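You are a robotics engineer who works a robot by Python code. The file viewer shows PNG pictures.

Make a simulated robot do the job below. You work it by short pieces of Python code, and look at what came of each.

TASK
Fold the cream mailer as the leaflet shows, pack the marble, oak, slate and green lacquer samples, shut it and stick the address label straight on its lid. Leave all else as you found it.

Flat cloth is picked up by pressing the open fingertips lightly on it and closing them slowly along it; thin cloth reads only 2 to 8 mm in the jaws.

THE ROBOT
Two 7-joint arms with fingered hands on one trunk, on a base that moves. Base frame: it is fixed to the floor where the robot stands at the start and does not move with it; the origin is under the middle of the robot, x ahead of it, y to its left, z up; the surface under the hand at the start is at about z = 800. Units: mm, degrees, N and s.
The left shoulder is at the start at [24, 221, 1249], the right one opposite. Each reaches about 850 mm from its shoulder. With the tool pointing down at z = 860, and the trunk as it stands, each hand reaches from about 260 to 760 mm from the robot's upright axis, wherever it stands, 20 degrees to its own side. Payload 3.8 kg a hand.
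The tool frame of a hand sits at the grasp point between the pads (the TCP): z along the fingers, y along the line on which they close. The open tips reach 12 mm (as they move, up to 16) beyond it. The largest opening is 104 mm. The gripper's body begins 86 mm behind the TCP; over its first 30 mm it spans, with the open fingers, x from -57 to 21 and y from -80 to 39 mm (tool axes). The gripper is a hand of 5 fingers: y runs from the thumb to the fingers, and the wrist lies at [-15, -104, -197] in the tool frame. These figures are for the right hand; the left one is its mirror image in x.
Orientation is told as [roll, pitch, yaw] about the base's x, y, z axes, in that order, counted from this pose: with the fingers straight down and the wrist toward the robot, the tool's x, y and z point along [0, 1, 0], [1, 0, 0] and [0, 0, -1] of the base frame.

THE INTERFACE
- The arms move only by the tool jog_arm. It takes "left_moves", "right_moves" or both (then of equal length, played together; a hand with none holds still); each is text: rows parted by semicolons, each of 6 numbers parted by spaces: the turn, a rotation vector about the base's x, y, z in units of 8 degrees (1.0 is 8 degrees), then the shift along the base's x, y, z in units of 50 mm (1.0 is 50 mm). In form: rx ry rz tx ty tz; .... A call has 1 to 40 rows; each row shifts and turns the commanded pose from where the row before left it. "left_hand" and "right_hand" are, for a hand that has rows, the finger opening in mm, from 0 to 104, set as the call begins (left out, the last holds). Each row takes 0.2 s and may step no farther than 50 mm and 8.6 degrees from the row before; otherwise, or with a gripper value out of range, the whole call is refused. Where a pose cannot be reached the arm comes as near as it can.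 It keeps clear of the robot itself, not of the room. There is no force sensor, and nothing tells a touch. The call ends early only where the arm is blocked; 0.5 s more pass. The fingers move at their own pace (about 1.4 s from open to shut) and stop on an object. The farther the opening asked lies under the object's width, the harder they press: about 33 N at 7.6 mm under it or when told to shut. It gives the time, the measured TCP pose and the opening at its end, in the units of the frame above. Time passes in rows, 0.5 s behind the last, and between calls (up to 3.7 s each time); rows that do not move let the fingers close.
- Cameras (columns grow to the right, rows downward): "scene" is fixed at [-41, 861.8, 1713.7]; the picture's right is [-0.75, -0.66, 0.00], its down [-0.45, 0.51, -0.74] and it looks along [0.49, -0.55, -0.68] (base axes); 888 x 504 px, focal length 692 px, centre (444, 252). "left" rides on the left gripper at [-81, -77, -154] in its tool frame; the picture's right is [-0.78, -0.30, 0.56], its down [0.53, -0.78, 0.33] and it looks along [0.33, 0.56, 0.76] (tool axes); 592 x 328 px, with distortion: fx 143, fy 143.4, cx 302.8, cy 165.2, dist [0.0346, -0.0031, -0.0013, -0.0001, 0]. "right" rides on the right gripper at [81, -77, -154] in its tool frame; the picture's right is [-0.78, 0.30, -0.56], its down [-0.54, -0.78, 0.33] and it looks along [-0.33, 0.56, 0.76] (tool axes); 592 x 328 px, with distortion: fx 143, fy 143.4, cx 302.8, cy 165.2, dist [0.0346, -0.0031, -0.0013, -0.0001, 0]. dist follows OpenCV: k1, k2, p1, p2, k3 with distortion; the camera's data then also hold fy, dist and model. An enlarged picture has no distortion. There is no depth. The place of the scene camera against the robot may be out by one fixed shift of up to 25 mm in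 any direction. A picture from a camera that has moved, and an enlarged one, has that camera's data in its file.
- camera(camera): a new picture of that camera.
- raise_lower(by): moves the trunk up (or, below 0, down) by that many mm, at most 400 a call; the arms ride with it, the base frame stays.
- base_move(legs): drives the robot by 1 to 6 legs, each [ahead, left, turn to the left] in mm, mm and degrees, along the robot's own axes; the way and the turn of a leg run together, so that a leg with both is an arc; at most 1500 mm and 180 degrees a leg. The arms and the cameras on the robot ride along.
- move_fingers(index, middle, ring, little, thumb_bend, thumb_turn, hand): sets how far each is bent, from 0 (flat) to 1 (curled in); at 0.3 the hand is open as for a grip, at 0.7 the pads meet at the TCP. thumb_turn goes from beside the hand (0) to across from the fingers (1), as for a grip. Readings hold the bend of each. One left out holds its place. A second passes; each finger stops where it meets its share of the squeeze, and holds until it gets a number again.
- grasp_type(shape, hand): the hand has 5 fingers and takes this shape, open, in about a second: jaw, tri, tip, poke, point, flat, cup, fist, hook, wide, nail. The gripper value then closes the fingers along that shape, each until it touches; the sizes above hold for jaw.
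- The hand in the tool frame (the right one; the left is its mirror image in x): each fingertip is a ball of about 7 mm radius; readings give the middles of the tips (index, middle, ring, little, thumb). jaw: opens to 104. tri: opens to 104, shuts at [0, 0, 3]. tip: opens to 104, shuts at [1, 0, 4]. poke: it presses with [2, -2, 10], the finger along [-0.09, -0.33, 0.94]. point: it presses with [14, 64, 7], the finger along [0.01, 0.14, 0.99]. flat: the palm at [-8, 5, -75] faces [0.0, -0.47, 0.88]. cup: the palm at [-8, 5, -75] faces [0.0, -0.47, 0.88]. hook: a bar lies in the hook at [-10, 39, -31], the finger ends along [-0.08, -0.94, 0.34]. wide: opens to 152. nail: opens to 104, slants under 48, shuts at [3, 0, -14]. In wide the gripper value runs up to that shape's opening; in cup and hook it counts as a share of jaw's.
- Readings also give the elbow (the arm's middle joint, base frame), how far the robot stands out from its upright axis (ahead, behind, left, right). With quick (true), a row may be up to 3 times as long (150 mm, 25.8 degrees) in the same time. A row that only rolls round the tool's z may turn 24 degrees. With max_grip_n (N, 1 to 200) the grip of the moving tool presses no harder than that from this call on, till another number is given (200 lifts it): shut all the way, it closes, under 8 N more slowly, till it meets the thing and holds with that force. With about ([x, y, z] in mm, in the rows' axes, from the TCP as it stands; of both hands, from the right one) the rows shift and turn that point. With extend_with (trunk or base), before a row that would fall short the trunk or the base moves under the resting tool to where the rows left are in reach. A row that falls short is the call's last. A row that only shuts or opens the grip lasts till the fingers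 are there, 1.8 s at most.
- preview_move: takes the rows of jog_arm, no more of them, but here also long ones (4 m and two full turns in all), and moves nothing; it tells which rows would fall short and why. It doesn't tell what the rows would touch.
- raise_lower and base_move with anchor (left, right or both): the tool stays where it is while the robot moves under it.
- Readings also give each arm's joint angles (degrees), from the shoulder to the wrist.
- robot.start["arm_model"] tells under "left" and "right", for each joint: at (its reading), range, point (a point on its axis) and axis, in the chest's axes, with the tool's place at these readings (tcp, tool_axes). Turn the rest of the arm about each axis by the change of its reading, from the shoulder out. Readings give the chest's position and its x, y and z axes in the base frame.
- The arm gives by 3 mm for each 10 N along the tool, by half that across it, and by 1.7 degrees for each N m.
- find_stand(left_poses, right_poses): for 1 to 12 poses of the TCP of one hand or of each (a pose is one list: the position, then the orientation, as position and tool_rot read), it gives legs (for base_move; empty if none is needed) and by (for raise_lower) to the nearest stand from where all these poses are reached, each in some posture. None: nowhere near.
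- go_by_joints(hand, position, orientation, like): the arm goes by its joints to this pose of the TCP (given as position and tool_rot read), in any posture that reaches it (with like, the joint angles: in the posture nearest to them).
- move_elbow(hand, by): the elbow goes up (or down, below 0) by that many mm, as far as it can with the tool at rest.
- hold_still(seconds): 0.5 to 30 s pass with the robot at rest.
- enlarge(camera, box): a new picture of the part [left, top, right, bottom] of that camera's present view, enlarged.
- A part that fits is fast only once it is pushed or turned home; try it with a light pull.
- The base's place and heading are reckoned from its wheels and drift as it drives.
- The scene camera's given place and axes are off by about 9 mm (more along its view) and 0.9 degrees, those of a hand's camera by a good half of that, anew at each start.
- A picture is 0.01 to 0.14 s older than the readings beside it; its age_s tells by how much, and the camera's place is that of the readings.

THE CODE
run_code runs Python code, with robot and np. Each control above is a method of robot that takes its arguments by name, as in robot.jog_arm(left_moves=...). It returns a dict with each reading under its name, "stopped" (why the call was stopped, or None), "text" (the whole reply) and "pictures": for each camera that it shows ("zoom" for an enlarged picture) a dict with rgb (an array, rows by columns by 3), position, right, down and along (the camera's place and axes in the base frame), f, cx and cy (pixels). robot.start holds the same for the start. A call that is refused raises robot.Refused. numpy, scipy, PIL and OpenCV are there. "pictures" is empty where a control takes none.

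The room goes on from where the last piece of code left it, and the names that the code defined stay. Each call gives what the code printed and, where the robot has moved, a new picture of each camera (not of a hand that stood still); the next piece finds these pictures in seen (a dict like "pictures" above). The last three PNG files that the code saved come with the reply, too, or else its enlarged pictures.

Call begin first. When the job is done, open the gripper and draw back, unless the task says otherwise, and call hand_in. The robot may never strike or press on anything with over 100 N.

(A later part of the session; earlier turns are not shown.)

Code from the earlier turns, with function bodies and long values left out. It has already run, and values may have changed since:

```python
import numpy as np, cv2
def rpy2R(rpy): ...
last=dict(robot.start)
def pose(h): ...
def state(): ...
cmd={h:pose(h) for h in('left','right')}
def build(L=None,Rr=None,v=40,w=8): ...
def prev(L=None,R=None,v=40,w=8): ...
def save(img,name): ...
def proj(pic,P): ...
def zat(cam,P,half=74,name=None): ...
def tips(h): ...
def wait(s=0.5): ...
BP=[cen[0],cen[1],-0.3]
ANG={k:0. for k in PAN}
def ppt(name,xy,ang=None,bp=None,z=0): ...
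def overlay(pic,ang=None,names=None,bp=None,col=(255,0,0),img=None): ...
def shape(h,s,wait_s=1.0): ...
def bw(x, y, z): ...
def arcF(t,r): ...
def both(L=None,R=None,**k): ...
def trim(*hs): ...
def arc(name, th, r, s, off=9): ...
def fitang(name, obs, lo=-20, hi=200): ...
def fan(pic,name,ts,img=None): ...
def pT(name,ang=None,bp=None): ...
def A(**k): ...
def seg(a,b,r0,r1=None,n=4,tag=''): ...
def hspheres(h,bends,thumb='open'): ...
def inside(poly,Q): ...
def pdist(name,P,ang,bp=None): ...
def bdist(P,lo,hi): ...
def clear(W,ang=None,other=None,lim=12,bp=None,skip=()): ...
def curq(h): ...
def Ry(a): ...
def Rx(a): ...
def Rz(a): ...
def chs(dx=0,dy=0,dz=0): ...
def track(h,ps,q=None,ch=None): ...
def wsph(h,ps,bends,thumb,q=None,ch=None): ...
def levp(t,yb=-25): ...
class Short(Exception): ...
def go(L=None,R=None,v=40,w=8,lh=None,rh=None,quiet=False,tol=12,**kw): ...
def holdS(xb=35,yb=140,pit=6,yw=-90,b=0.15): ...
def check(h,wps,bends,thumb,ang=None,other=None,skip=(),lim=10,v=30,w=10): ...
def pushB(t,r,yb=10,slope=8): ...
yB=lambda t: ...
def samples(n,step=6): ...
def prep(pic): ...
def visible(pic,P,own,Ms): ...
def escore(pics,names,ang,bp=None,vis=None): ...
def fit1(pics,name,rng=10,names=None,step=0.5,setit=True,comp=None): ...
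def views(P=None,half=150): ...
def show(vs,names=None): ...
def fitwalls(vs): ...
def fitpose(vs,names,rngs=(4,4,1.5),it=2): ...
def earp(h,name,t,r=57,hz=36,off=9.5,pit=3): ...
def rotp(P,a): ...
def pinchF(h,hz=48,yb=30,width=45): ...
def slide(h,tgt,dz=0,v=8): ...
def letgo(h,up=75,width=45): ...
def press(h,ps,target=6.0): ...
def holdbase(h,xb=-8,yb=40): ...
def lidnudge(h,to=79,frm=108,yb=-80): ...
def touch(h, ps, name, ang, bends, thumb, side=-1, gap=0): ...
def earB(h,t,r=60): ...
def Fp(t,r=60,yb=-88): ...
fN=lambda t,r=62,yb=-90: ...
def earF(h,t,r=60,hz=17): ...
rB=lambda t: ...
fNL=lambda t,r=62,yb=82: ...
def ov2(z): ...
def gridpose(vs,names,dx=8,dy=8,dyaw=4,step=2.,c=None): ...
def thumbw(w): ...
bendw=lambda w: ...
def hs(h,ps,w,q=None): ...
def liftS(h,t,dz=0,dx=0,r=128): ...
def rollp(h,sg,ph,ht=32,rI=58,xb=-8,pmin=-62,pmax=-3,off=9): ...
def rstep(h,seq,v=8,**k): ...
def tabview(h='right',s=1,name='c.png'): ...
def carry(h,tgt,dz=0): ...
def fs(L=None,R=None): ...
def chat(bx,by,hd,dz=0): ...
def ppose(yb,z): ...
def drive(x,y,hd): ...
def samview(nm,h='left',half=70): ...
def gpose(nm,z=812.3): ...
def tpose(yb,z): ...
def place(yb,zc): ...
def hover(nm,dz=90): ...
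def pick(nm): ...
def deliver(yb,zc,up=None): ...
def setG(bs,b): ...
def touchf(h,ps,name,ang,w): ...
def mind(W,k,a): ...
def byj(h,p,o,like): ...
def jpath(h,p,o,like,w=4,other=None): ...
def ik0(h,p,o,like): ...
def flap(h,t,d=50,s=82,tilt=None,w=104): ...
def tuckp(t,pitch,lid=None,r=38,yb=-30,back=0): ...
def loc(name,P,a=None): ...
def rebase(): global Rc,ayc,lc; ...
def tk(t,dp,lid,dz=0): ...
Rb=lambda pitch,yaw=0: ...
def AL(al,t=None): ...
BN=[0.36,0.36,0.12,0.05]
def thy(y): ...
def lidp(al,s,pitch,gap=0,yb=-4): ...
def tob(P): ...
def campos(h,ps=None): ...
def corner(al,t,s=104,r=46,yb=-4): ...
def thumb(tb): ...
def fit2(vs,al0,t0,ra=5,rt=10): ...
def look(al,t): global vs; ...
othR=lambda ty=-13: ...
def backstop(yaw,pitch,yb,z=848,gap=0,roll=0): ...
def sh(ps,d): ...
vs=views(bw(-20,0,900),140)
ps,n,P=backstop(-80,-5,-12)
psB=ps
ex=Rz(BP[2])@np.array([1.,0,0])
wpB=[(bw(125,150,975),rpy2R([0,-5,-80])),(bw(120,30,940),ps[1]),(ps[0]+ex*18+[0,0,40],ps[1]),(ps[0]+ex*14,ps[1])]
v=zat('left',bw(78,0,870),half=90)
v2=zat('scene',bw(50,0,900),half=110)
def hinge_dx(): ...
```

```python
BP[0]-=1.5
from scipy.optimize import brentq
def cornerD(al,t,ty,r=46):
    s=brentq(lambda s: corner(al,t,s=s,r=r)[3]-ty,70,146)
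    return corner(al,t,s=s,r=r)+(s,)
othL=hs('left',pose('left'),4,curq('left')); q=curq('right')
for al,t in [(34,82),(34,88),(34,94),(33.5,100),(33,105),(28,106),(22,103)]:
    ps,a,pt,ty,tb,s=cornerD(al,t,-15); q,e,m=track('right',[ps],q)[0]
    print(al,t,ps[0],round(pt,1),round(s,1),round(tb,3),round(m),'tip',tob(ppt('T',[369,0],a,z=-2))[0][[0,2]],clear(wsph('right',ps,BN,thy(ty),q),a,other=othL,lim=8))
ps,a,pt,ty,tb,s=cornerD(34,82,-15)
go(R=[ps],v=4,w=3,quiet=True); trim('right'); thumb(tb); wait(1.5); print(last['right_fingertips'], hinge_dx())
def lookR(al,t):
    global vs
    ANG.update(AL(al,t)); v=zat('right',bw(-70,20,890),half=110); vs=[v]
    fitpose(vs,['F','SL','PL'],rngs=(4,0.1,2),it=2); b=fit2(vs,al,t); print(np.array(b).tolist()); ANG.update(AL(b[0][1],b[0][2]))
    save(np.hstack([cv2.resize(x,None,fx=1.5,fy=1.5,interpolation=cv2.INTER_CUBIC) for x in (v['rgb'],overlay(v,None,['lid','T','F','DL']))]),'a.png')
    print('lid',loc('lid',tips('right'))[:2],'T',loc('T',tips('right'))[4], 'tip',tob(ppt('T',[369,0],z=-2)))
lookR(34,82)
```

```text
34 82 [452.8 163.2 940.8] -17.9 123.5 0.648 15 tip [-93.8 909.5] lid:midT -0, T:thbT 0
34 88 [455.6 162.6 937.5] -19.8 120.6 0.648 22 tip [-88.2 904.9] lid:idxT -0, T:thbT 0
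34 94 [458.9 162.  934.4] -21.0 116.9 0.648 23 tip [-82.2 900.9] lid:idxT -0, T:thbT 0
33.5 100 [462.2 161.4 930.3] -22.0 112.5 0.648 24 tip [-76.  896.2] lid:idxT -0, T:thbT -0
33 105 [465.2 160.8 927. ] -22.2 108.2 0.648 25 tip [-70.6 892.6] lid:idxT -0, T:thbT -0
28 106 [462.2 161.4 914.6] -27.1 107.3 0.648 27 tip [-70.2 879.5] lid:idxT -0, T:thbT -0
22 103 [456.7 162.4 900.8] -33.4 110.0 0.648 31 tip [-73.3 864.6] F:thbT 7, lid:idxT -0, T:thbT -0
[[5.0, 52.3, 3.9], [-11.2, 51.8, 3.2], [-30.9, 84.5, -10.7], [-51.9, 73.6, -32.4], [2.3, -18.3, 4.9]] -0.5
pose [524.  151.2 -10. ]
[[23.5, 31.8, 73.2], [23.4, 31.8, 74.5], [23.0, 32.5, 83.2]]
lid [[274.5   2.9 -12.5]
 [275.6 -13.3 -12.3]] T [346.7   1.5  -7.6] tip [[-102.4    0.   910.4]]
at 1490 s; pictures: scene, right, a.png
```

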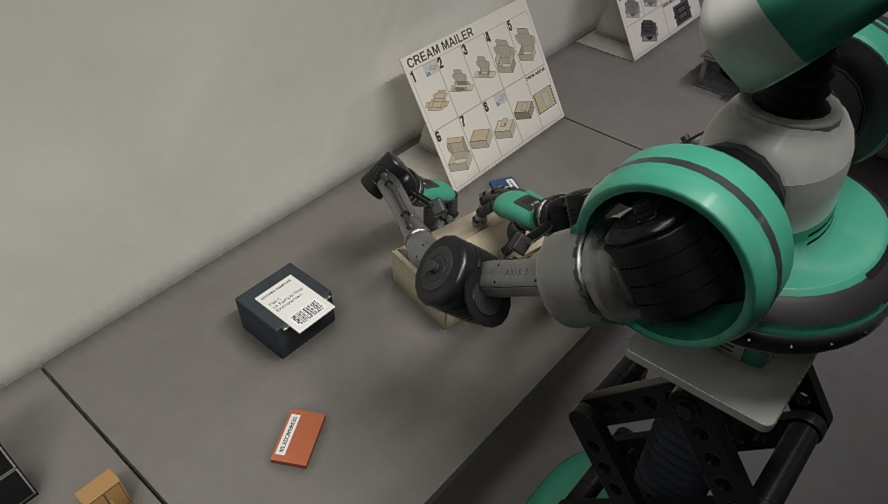

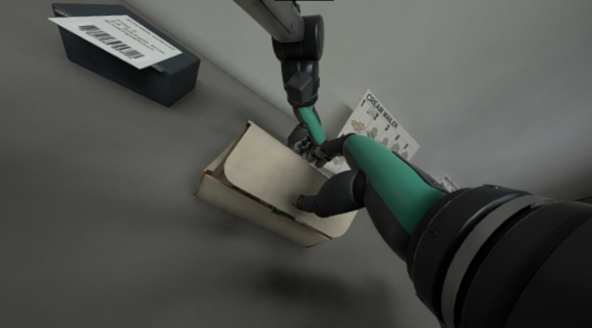

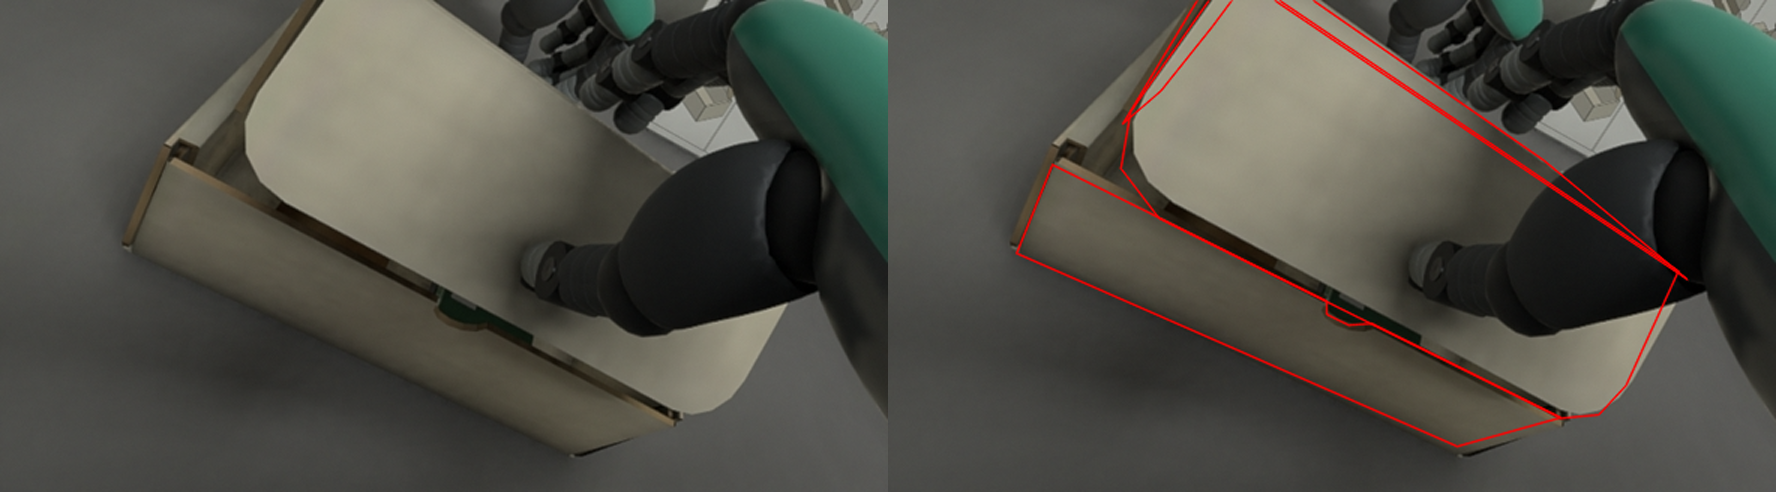

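```python
BP[:]=[523.8,151.2,-10.5]
wp=[cornerD(al,t,-18.5)[0] for al,t in [(34,88),(34,94),(33.5,100),(33,106)]]
go(R=wp,v=3,w=2,quiet=True); wait(0.8); print(last['right_fingertips'], hinge_dx(), pose('right')[0]-cmd['right'][0],pose('left')[0]-cmd['left'][0])
print('thumb',tob(tips('right')[4]),'plan',tob(ppt('T',[346,-4],AL(33,106),z=-9.5)))
b0=list(BP); lookR(33,103); BP[:]=b0
save(zat('scene',bw(-60,0,890),half=110)['rgb'],'b.png')
```

```text
[[6.6, 52.0, 3.3], [-11.2, 51.8, 3.2], [-30.9, 84.5, -10.7], [-51.9, 73.6, -32.4], [6.9, -15.2, 1.1]] -1.0 [-2.7 -0.4 -1.2] [1.  1.8 1.1]
thumb [[-70.6   4.4 919.8]] plan [[-69.9  -4.  916.4]]
pose [526.3 151.1 -10.4]
[[22.9, 34.3, 95.5], [22.2, 33.6, 98.0], [22.1, 29.4, 108.0]]
lid [[256.2   4.2  -4.1]
 [256.3 -13.6  -4.1]] T [348.7   4.2  -4.6] tip [[-80.6  -0.  900.8]]
at 1493 s; pictures: scene, right, a.png, b.png
```

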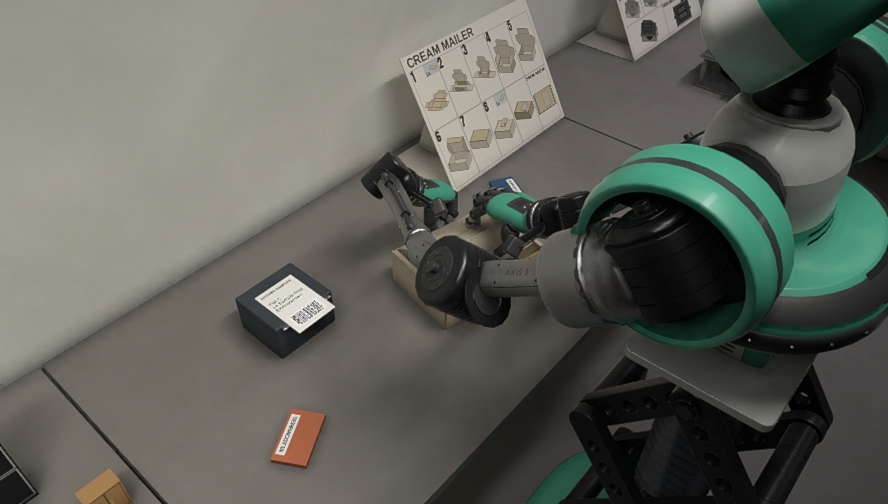

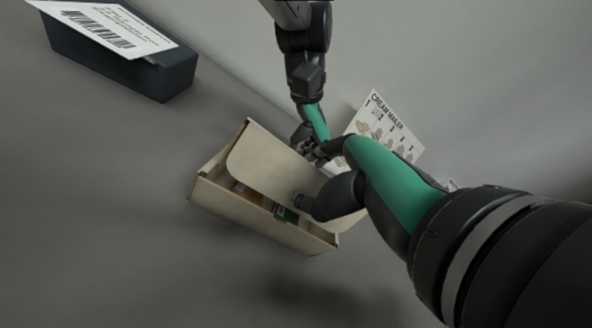

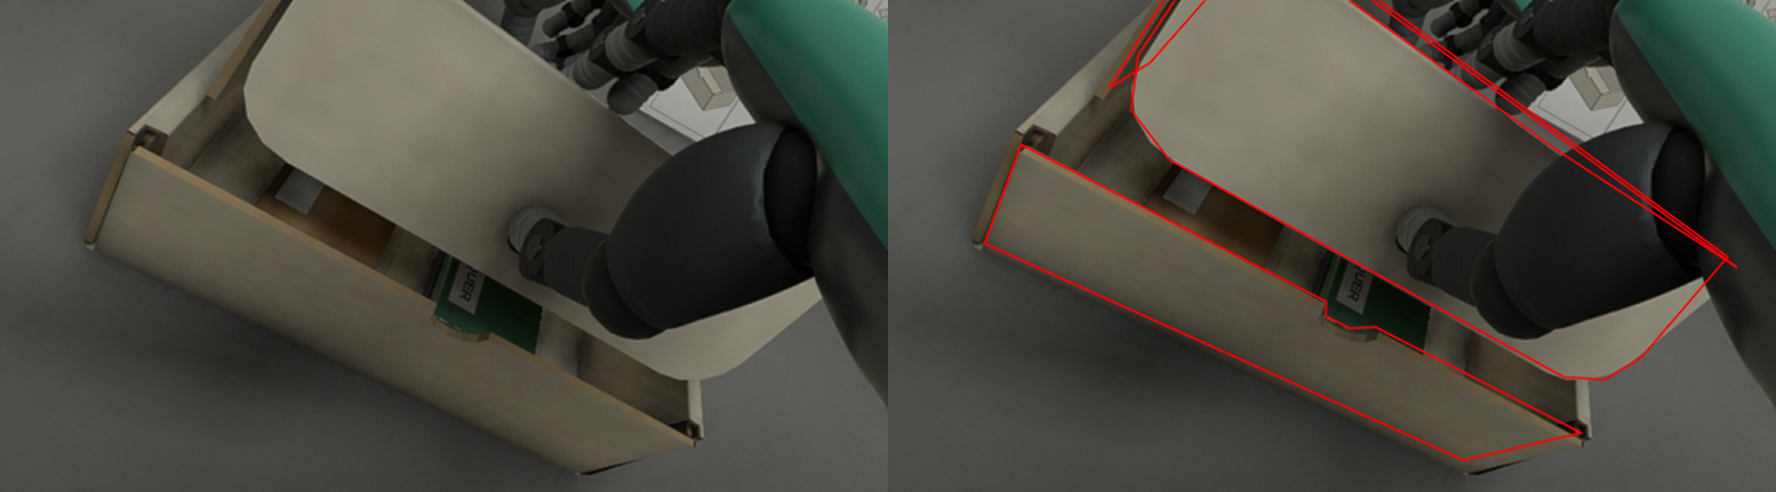

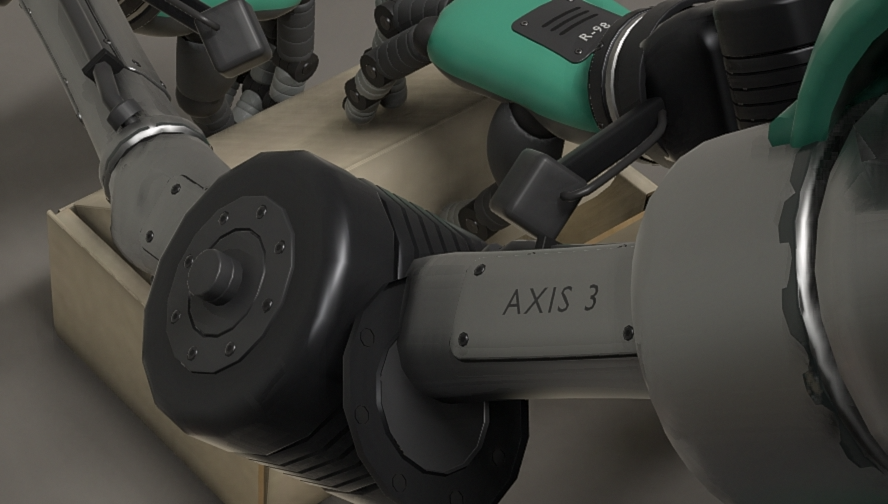

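```python
wp=[cornerD(al,t,-18.5)[0] for al,t in [(30,107.5),(26,107.5)]]
go(R=wp,v=3,w=2,quiet=True); wait(0.6); print(last['right_fingertips'], hinge_dx(), pose('right')[0]-cmd['right'][0])
print('thumb',tob(tips('right')[4]))
b0=list(BP); lookR(25,105); BP[:]=b0
```

```text
[[4.6, 57.5, 2.4], [-11.2, 52.3, 3.9], [-30.9, 84.5, -10.7], [-51.9, 73.6, -32.4], [7.7, -15.0, 1.0]] 0.0 [-2.3 -0.1 -1.7]
thumb [[-73.2   5.6 901.2]]
pose [529.8 151.2 -10.5]
[[21.8, 25.6, 97.5], [21.8, 26.3, 97.5], [21.2, 27.0, 95.0]]
lid [[254.8   1.6 -10.7]
 [256.9 -14.2  -5.8]] T [344.7   4.5  -8.9] tip [[-80.1   0.  875.9]]
at 1496 s; pictures: scene, right, a.png
```

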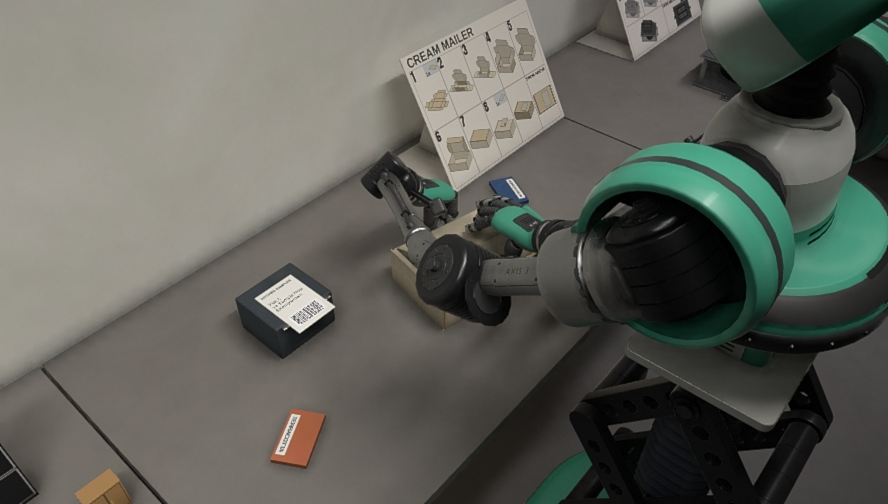

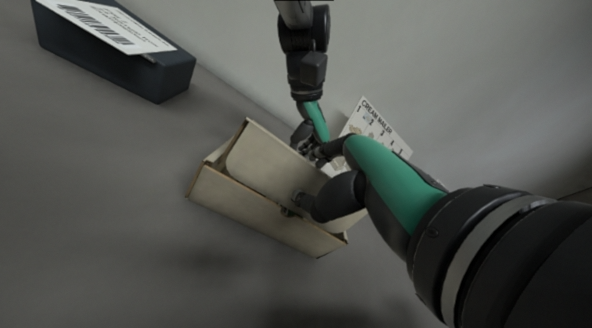

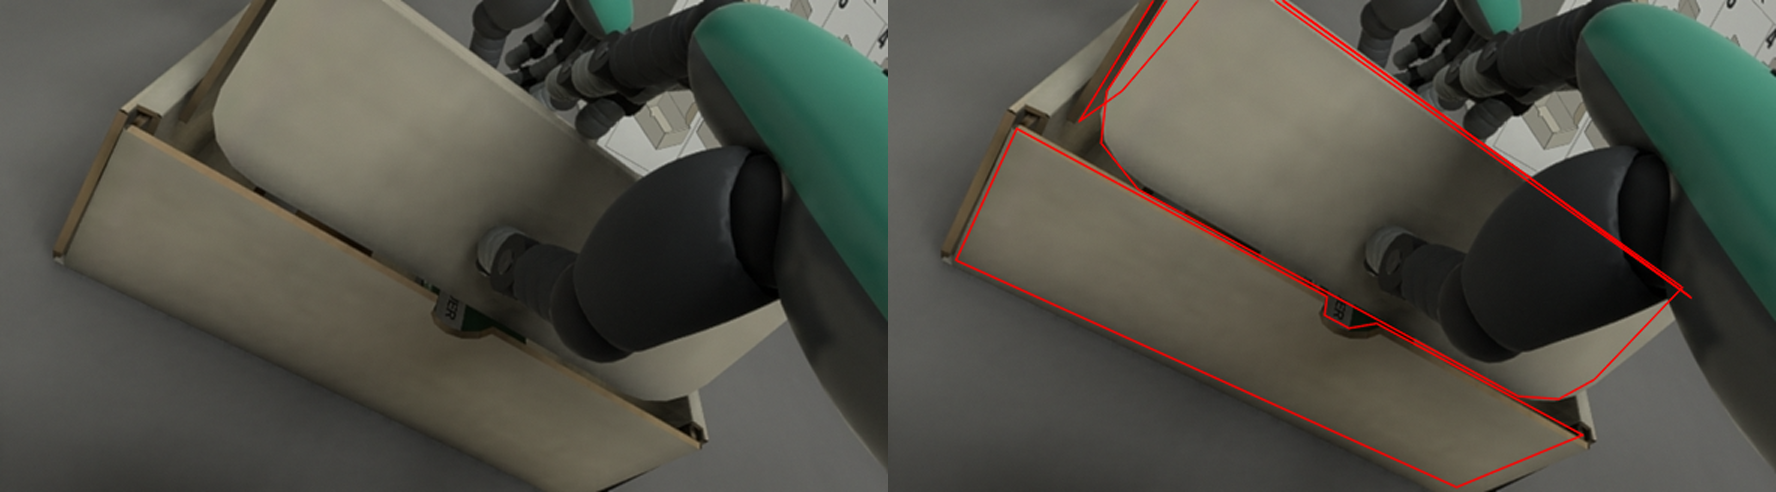

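```python
wp=[cornerD(al,t,-18.5)[0] for al,t in [(23.5,106),(21.3,104)]]
go(R=wp,v=3,w=2,quiet=True); wait(0.6); print(last['right_fingertips'], hinge_dx(), pose('right')[0]-cmd['right'][0])
print('thumb',tob(tips('right')[4]))
b0=list(BP); lookR(20.5,102); BP[:]=b0
```

```text
[[6.0, 54.3, 4.0], [-11.9, 50.7, 5.1], [-30.9, 84.5, -10.7], [-51.9, 73.6, -32.4], [6.8, -15.5, 0.5]] 0.0 [-1.1  0.8 -0.9]
thumb [[-77.3   6.  890.7]]
pose [529.8 151.2 -11.5]
[[11.1, 19.7, 112.0], [11.1, 21.8, 112.0], [10.9, 19.7, 110.8]]
lid [[258.5   3.5 -11.3]
 [259.7 -14.5  -7.8]] T [335.5   3.4 -22. ] tip [[-61.9  -0.  858. ]]
at 1498 s; pictures: scene, right, a.png
```

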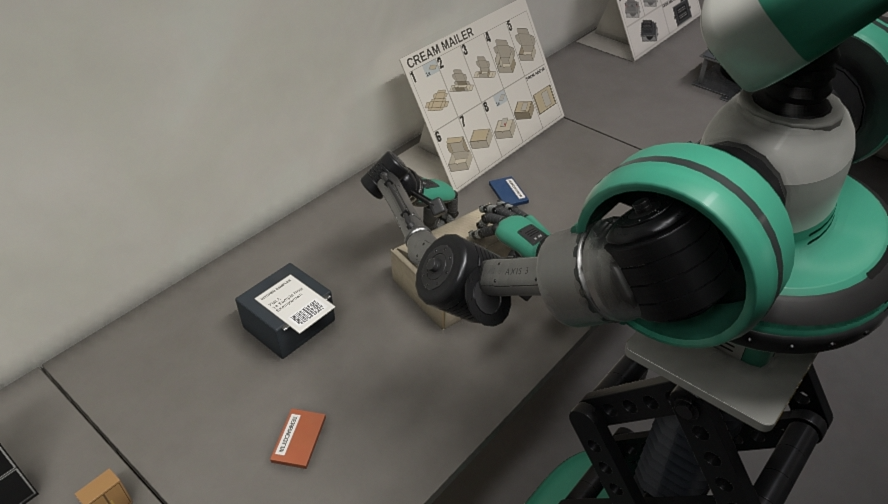

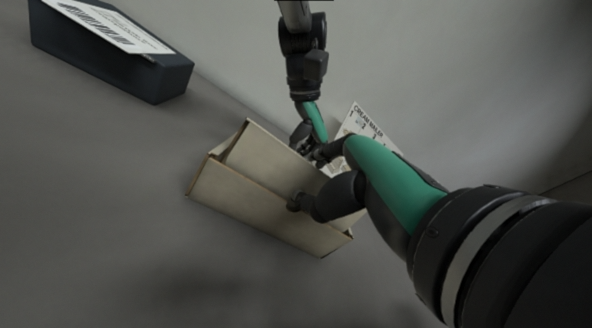

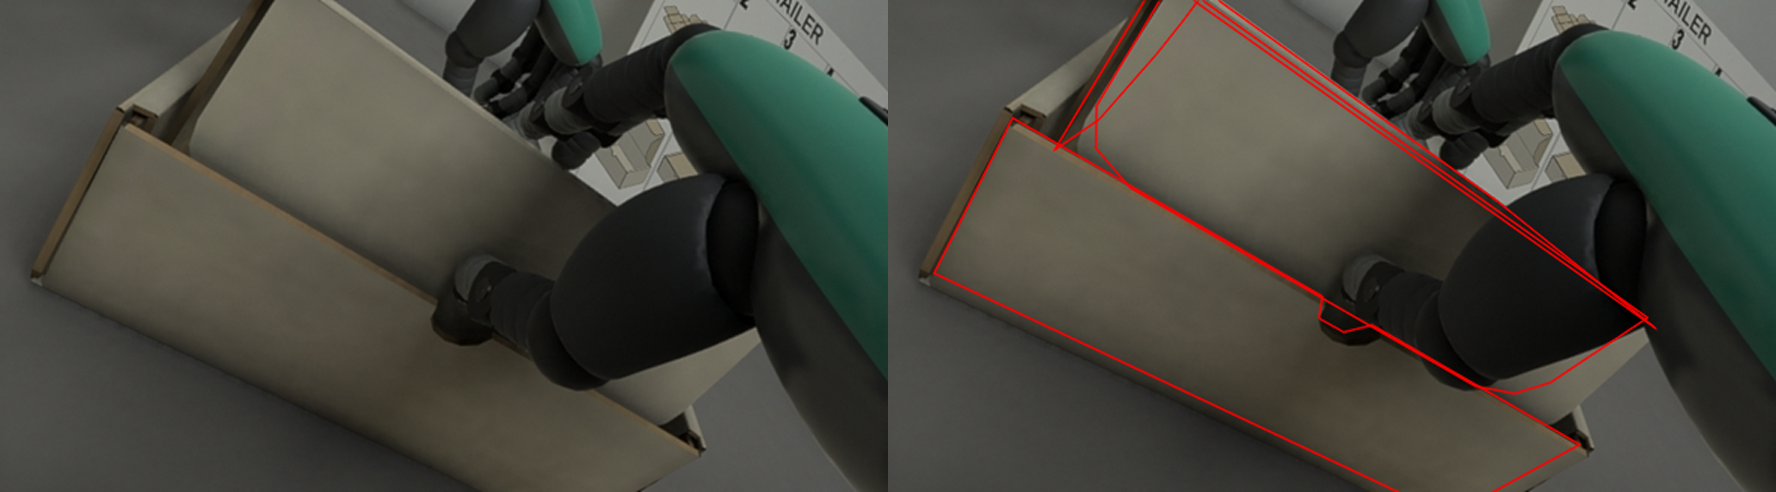

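```python
ANG.update(AL(21,100))
wp=[lidp(al,108,pt)[0] for al,pt in [(20.5,-27),(19.5,-18),(17,-8),(13,-2),(8,2)]]
othL=hs('left',pose('left'),4,curq('left')); q=curq('right')
for ps,al in zip(wp,(20.5,19.5,17,13,8)):
    q,e,m=track('right',[ps],q)[0]; print(ps[0],q,round(m),clear(wsph('right',ps,BN,thy(-15),q),AL(al,90+al*0.4),other=othL,lim=6))
go(R=wp,v=4,w=3,quiet=True); wait(0.6); print(last['right_fingertips'], hinge_dx(), pose('right')[0]-cmd['right'][0]); state()
ANG.update(AL(8,93)); v=zat('right',bw(-50,20,880),half=130); save(np.hstack([cv2.resize(x,None,fx=1.5,fy=1.5,interpolation=cv2.INTER_CUBIC) for x in (v['rgb'],overlay(v,None,['lid','F','PL']))]),'a.png')
```

```text
[455.6 162.3 902.7] [ 16.6  19.3 -72.  115.8 -43.8 -92.1  78.6] 23 lid:midT -0, T:thbT 0
[452.3 162.9 908.6] [  7.2  13.1 -59.4 118.7 -40.4 -89.2  65.1] 25 lid:midT -1
[449.2 163.5 913.1] [  3.    5.5 -50.2 119.8 -34.4 -91.4  53.3] 24 lid:midT -1
[446.7 164.  911.4] [  1.9   1.1 -45.7 119.1 -31.2 -93.6  47.7] 21 lid:midT -1, ARM cam-fore 28
[444.6 164.4 905.8] [  2.1  -0.7 -43.5 117.9 -28.4 -95.4  45.7] 20 lid:midT -1, ARM cam-fore 26
[[6.0, 54.3, 4.0], [-10.3, 51.9, 4.0], [-30.9, 84.5, -10.7], [-51.9, 73.6, -32.4], [9.9, -10.8, -0.7]] 0.0 [-2.6 -1.5 -1.4]
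left [613.2, 124.8, 849.9] [-0.1, -4.9, -91.3] w 3.8 jaw J [52.1, 6.6, -50.8, 48.4, 79.8, -66.7, -72.1] el [341.3, 391.5, 1094.6]
right [442.0, 162.9, 904.4] [0.3, 2.0, -10.4] w 51.1 fingers J [30.5, 20.5, -66.4, 118.6, 0.2, -102.7, 77.0] el [249.6, -141.2, 1026.3]
t 1501.6 base [81.2, 158.0, 0.3] chest [64.9, 155.4, 1270.2] stopped None
at 1502 s; pictures: scene, right, a.png
```

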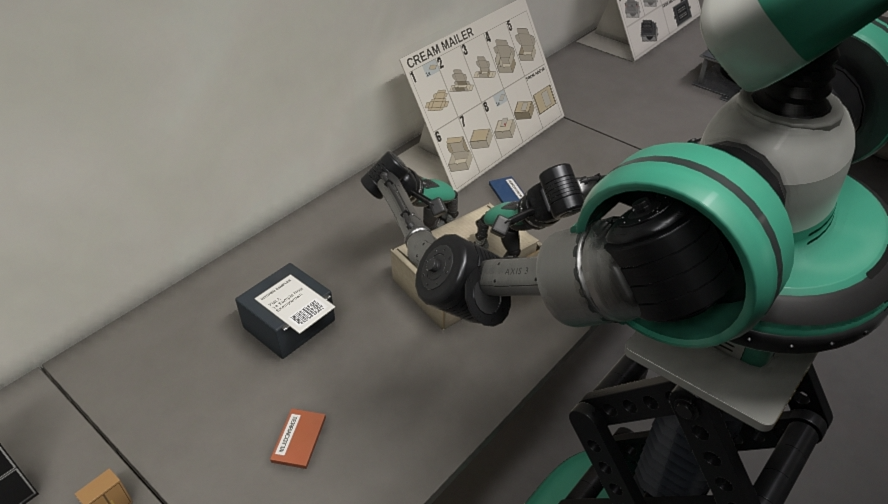

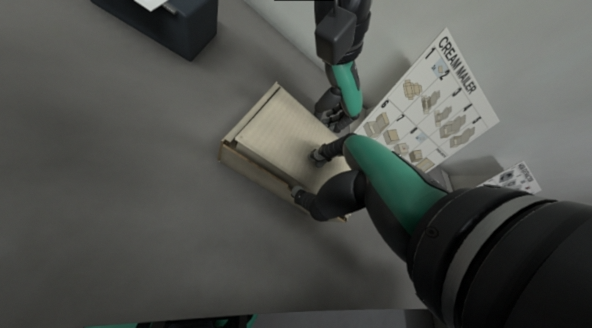

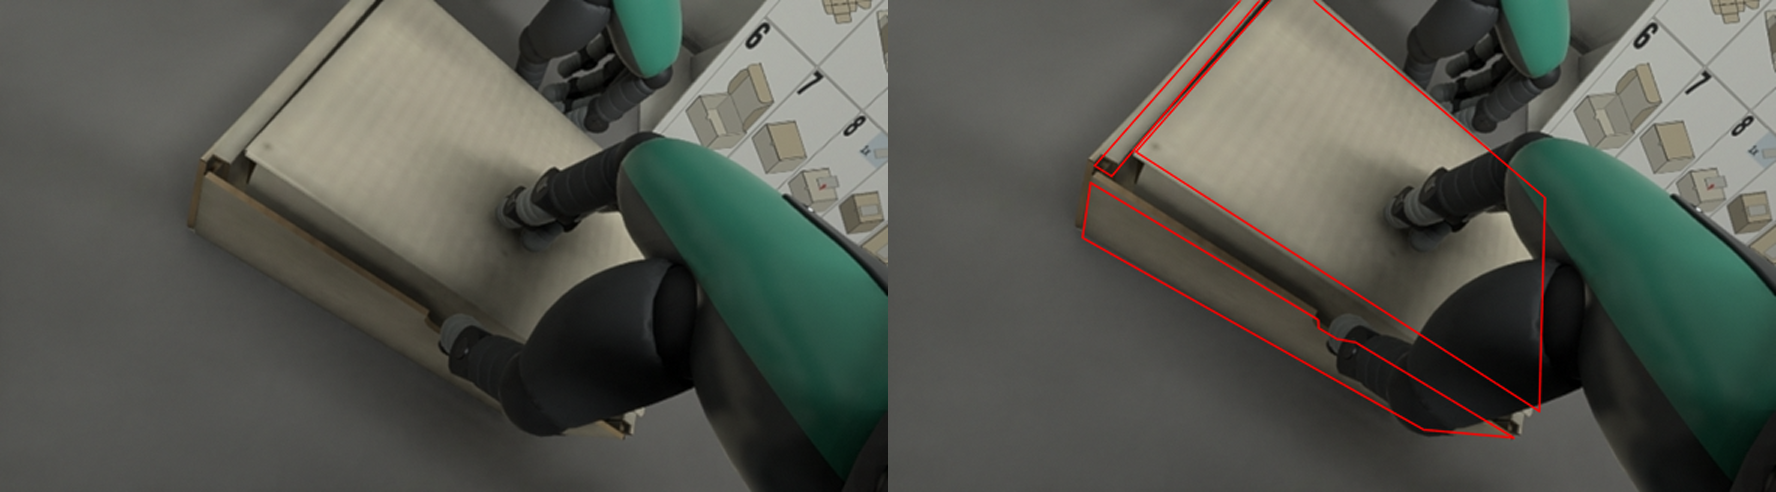

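```python
thumb(0.42)
go(L=[(psB[0]+ex*14,psB[1]),(psB[0]+ex*18+[0,0,40],psB[1]),(bw(120,30,940),psB[1]),(bw(125,150,965),rpy2R([0,-5,-80]))],v=25,quiet=True)
Lv=(np.array([545,335,915.]),rpy2R([0,-18,-70])); check('left',[Lv],bendw(4),thumbw(4),other=othR(-45),lim=25)
go(L=[Lv],quiet=True)
go(R=[lidp(al,108,2)[0] for al in (4,1,-1.5)],v=3,quiet=True); wait(0.8); print(last['right_fingertips'], pose('right')[0]-cmd['right'][0]); state()
ANG.update(AL(-1,90)); vs=views(bw(-10,0,860),130); fitpose(vs,['F','B','SL','SR','PL','PR'],rngs=(5,3,1.5)); print(fit1(vs,'lid',5),fit1(vs,'F',5)); show(vs,['lid','F','PL','SL','PR'])
```

```text
[[5.9, 57.2, 3.0], [-15.9, 56.8, 0.9], [-30.9, 84.5, -10.7], [-51.5, 73.1, -32.9], [4.5, -45.0, 3.0]] [-2.1 -0.1 -1.3]
left [546.2, 337.7, 918.5] [0.1, -18.1, -70.5] w 3.9 jaw J [20.3, 48.5, -25.9, 95.2, 97.9, -59.1, -63.1] el [191.5, 587.7, 1082.5]
right [440.2, 164.7, 886.8] [0.2, 2.0, -10.7] w 86.5 fingers J [30.0, 20.9, -68.2, 116.8, -0.7, -100.9, 78.6] el [252.8, -141.0, 1026.9]
t 1509.4 base [81.2, 158.1, 0.3] chest [65.6, 155.7, 1270.7] stopped None
pose [528.8 149.3 -10.6]
(86.5, 0.0) (87.0, 1.4)
at 1509 s; pictures: scene, right, left, a.png, b.png
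```

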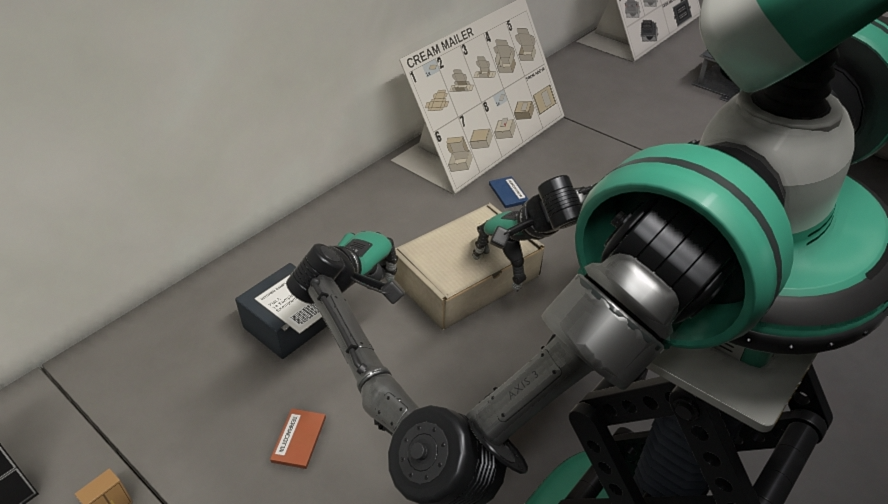

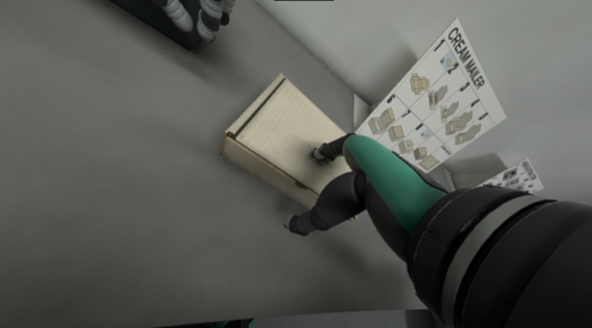

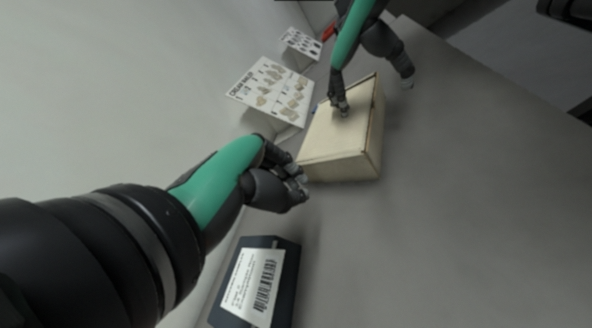

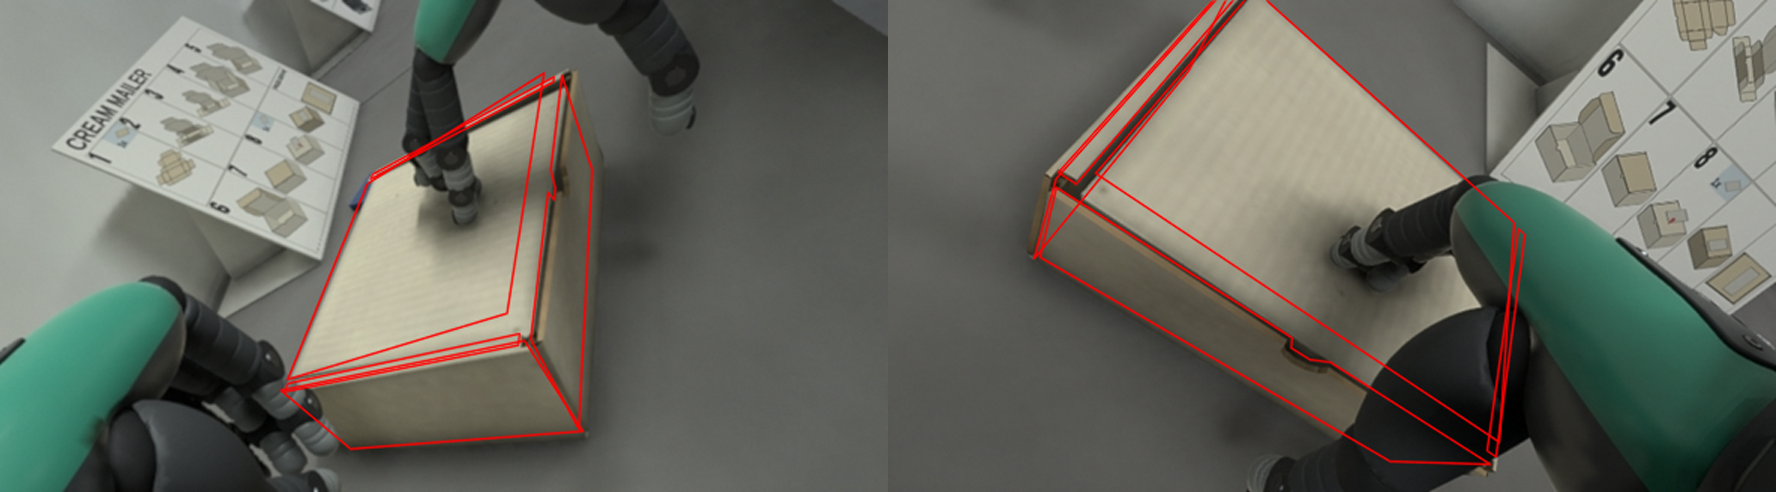

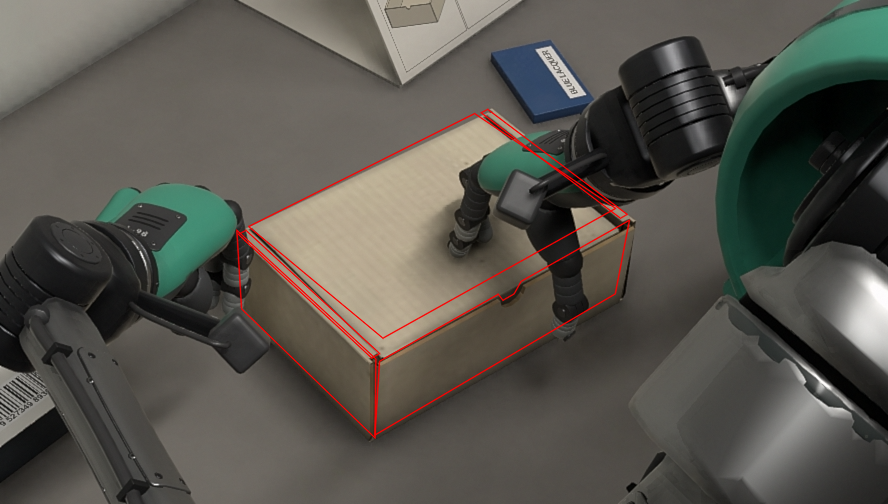

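```python
p,Rr=cmd['right']
go(R=[(p+[0,0,14],Rr)],v=2,quiet=True); wait(1.0); print(last['right_fingertips'])
def clean(vs,name='a.png'):
    save(np.hstack([cv2.resize(x['rgb'],None,fx=1.5,fy=1.5,interpolation=cv2.INTER_CUBIC) for x in vs[:2]]),name); save(vs[2]['rgb'],'b.png')
vs=[zat('left',bw(-20,30,865),half=80),zat('right',bw(-40,40,865),half=90),zat('scene',bw(0,0,860),half=100)]; clean(vs)
```

```text
[[5.7, 51.9, 3.8], [-11.2, 51.1, 4.2], [-30.9, 84.5, -10.7], [-51.5, 73.1, -32.9], [4.5, -45.0, 3.0]]
at 1512 s; pictures: scene, right, a.png, b.png
```

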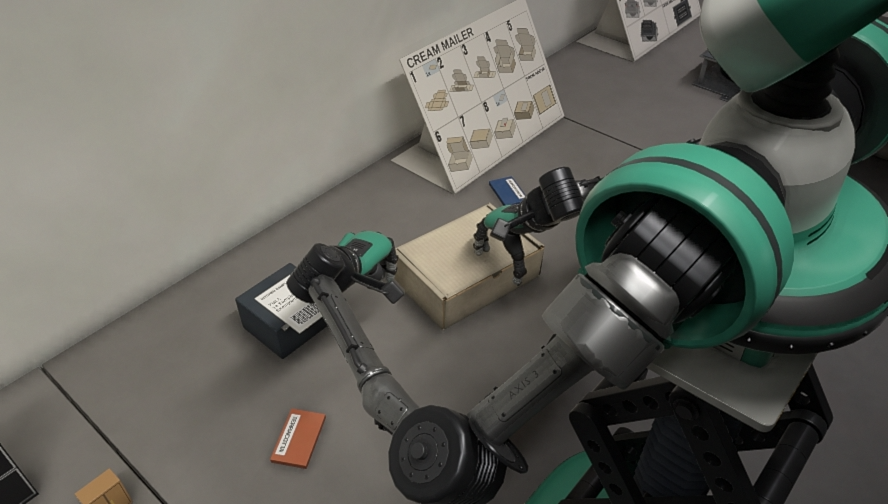

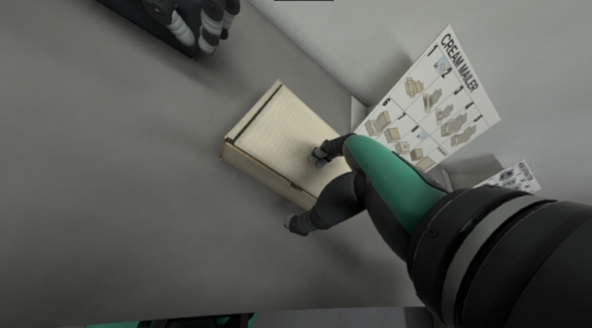

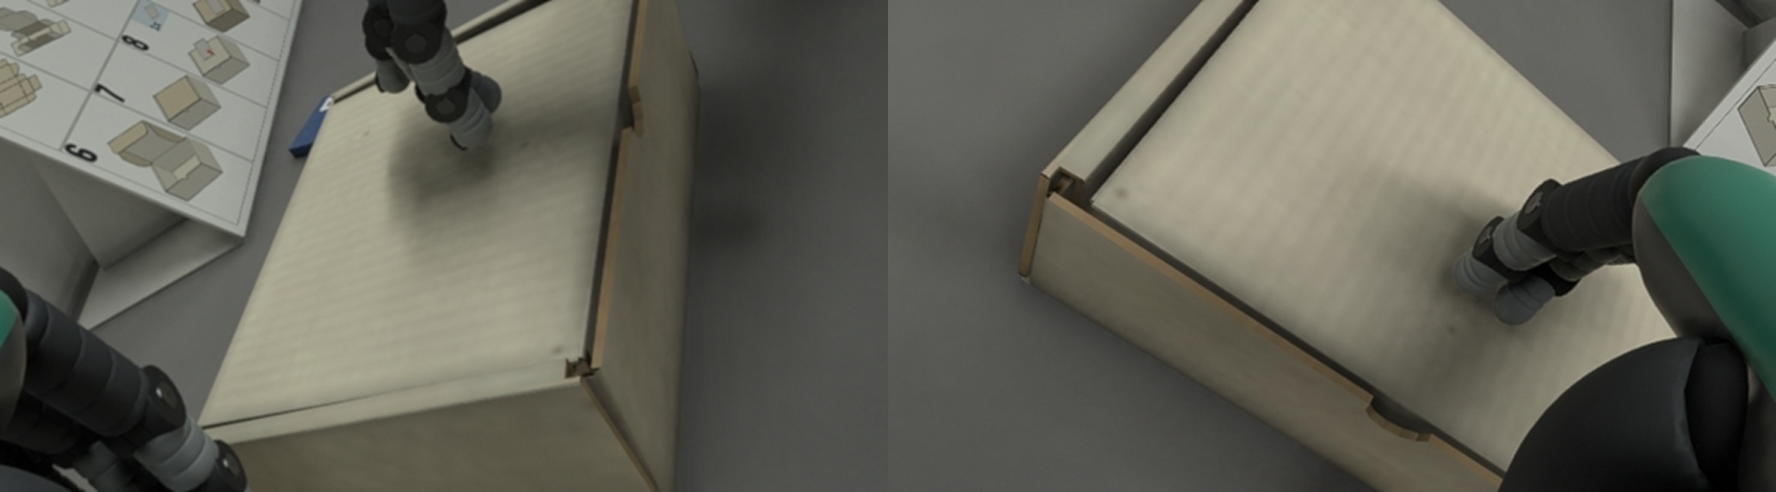

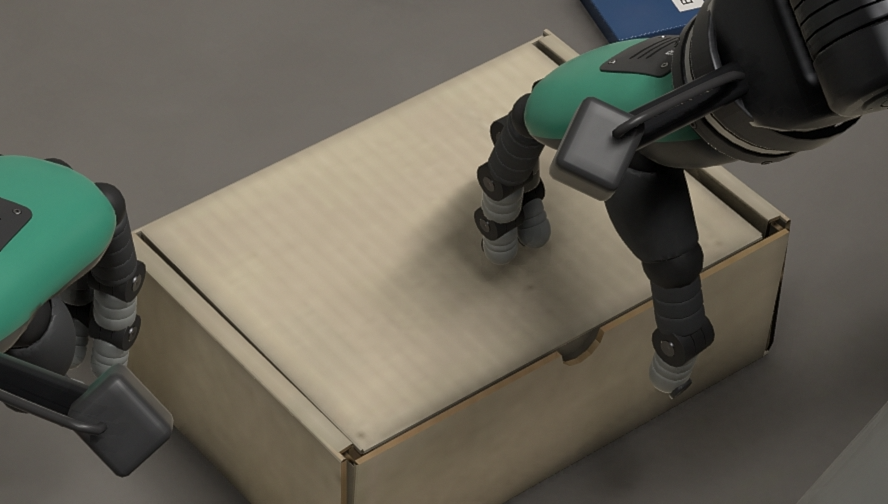

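```python
go(R=[(p+[0,0,60],Rr)],v=20,quiet=True); shape('right','jaw',0.5)
tg=(np.array([600,-60,985.]),rpy2R([0,-35,-25]))
check('right',[(np.array([500,60,990.]),rpy2R([0,-15,-10])),tg],bendw(4),thumbw(4),lim=40); print(track('right',build(None,[(np.array([500,60,990.]),rpy2R([0,-15,-10])),tg])['right'])[-1])
go(R=[(np.array([500,60,990.]),rpy2R([0,-15,-10]))],rh=10,quiet=True); wait(0.5)
z=zat('right',[745,-250,880],half=75); save(cv2.resize(z['rgb'],None,fx=2,fy=2,interpolation=cv2.INTER_CUBIC),'a.png')
z2=zat('scene',[745,-250,880],half=60); save(z2['rgb'],'b.png')
```

```text
(array([ 11.3,  31.5, -33.7, 119.4, -33.7, -76.4,  67.7]), np.float64(3.274052206998297e-13), np.float64(24.62953768249102))
at 1518 s; pictures: scene, right, a.png, b.png
```

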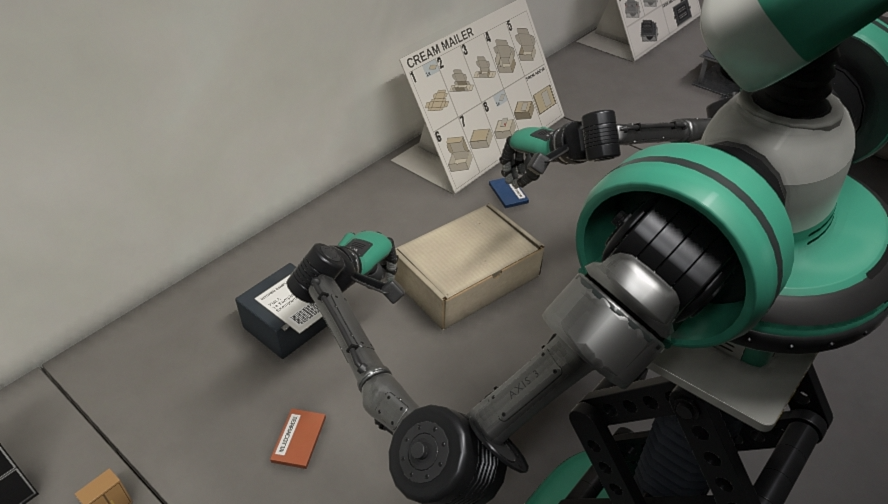

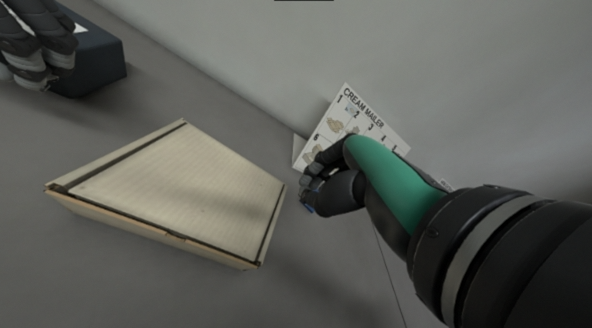

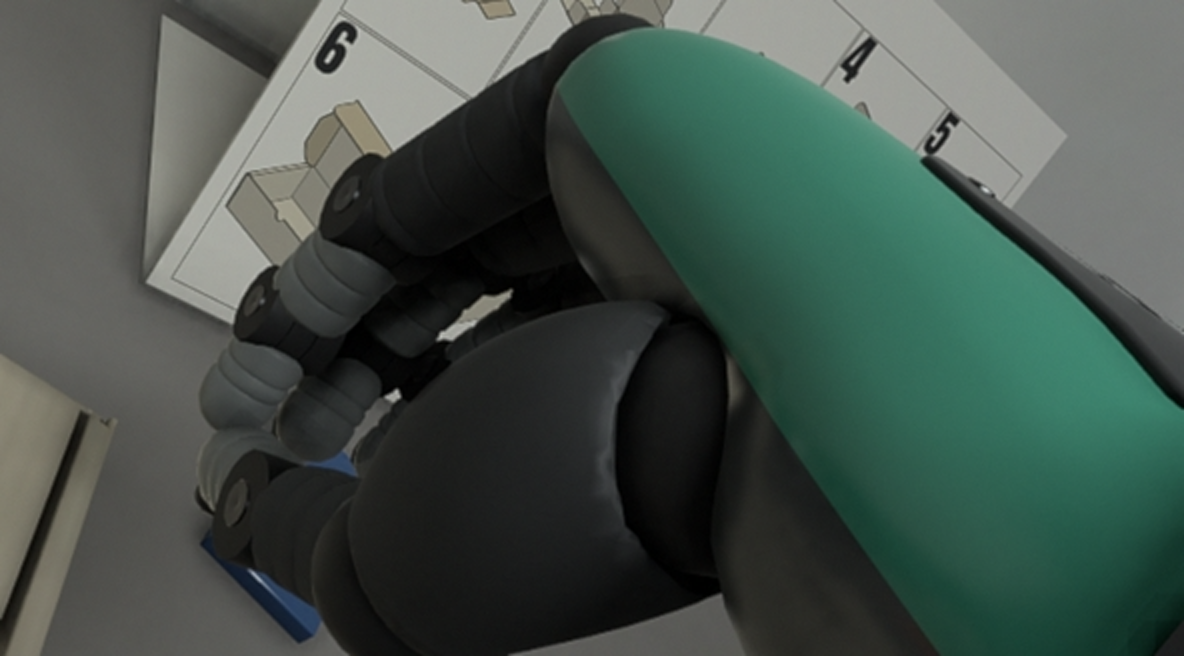

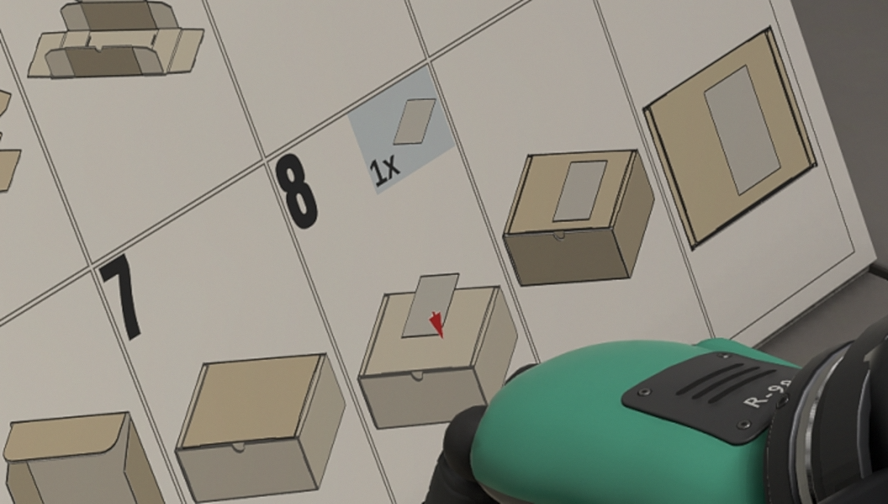

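```python
Hh=cv2.getPerspectiveTransform(np.float32([[645,107],[771,27],[817,165],[693,249]]),np.float32([[78,114.5],[78,-114.5],[-78,-114.5],[-78,114.5]]))
print(cv2.perspectiveTransform(np.float32([[[704,92],[746,65],[781,167],[739,195]]]),Hh))
Lv=(np.array([560,500,925.]),rpy2R([0,-20,-15])); check('left',[Lv],bendw(4),thumbw(4),lim=25); print(track('left',build([Lv],None)['left'])[-1])
go(L=[(np.array([530,400,950.]),rpy2R([0,-18,-45])),Lv],quiet=True); wait(0.5); state()
zl1=zat('left',[650,440,870],half=75); save(cv2.resize(zl1['rgb'],None,fx=2,fy=2,interpolation=cv2.INTER_CUBIC),'a.png')
zs=zat('scene',[660,440,860],half=74); save(zs['rgb'],'b.png')
zr=zat('right',[650,440,870],half=50); save(cv2.resize(zr['rgb'],None,fx=1.5,fy=1.5,interpolation=cv2.INTER_CUBIC),'c.png')
```

```text
[[[ 57.5  20.3]
  [ 57.6 -56.6]
  [-57.4 -58. ]
  [-57.2  19.7]]]
(array([-14.9,  53.5,   4.7, 111.1,  54.1, -32.5,  -2.3]), np.float64(1.3389377786423549e-13), np.float64(32.89091135873181))
left [559.3, 502.6, 928.2] [0.3, -19.8, -15.7] w 3.9 jaw J [-16.6, 62.8, 1.5, 111.2, 54.1, -26.2, 5.3] el [89.2, 634.5, 1131.7]
right [498.3, 59.9, 987.8] [0.1, -14.8, -10.1] w 10.6 jaw J [33.9, 40.1, -60.0, 133.7, -2.3, -97.4, 74.0] el [246.3, -232.8, 1071.6]
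t 1520.3 base [81.2, 158.0, 0.3] chest [65.0, 155.7, 1270.0] stopped None
at 1520 s; pictures: scene, right, left, a.png, b.png, c.png
```

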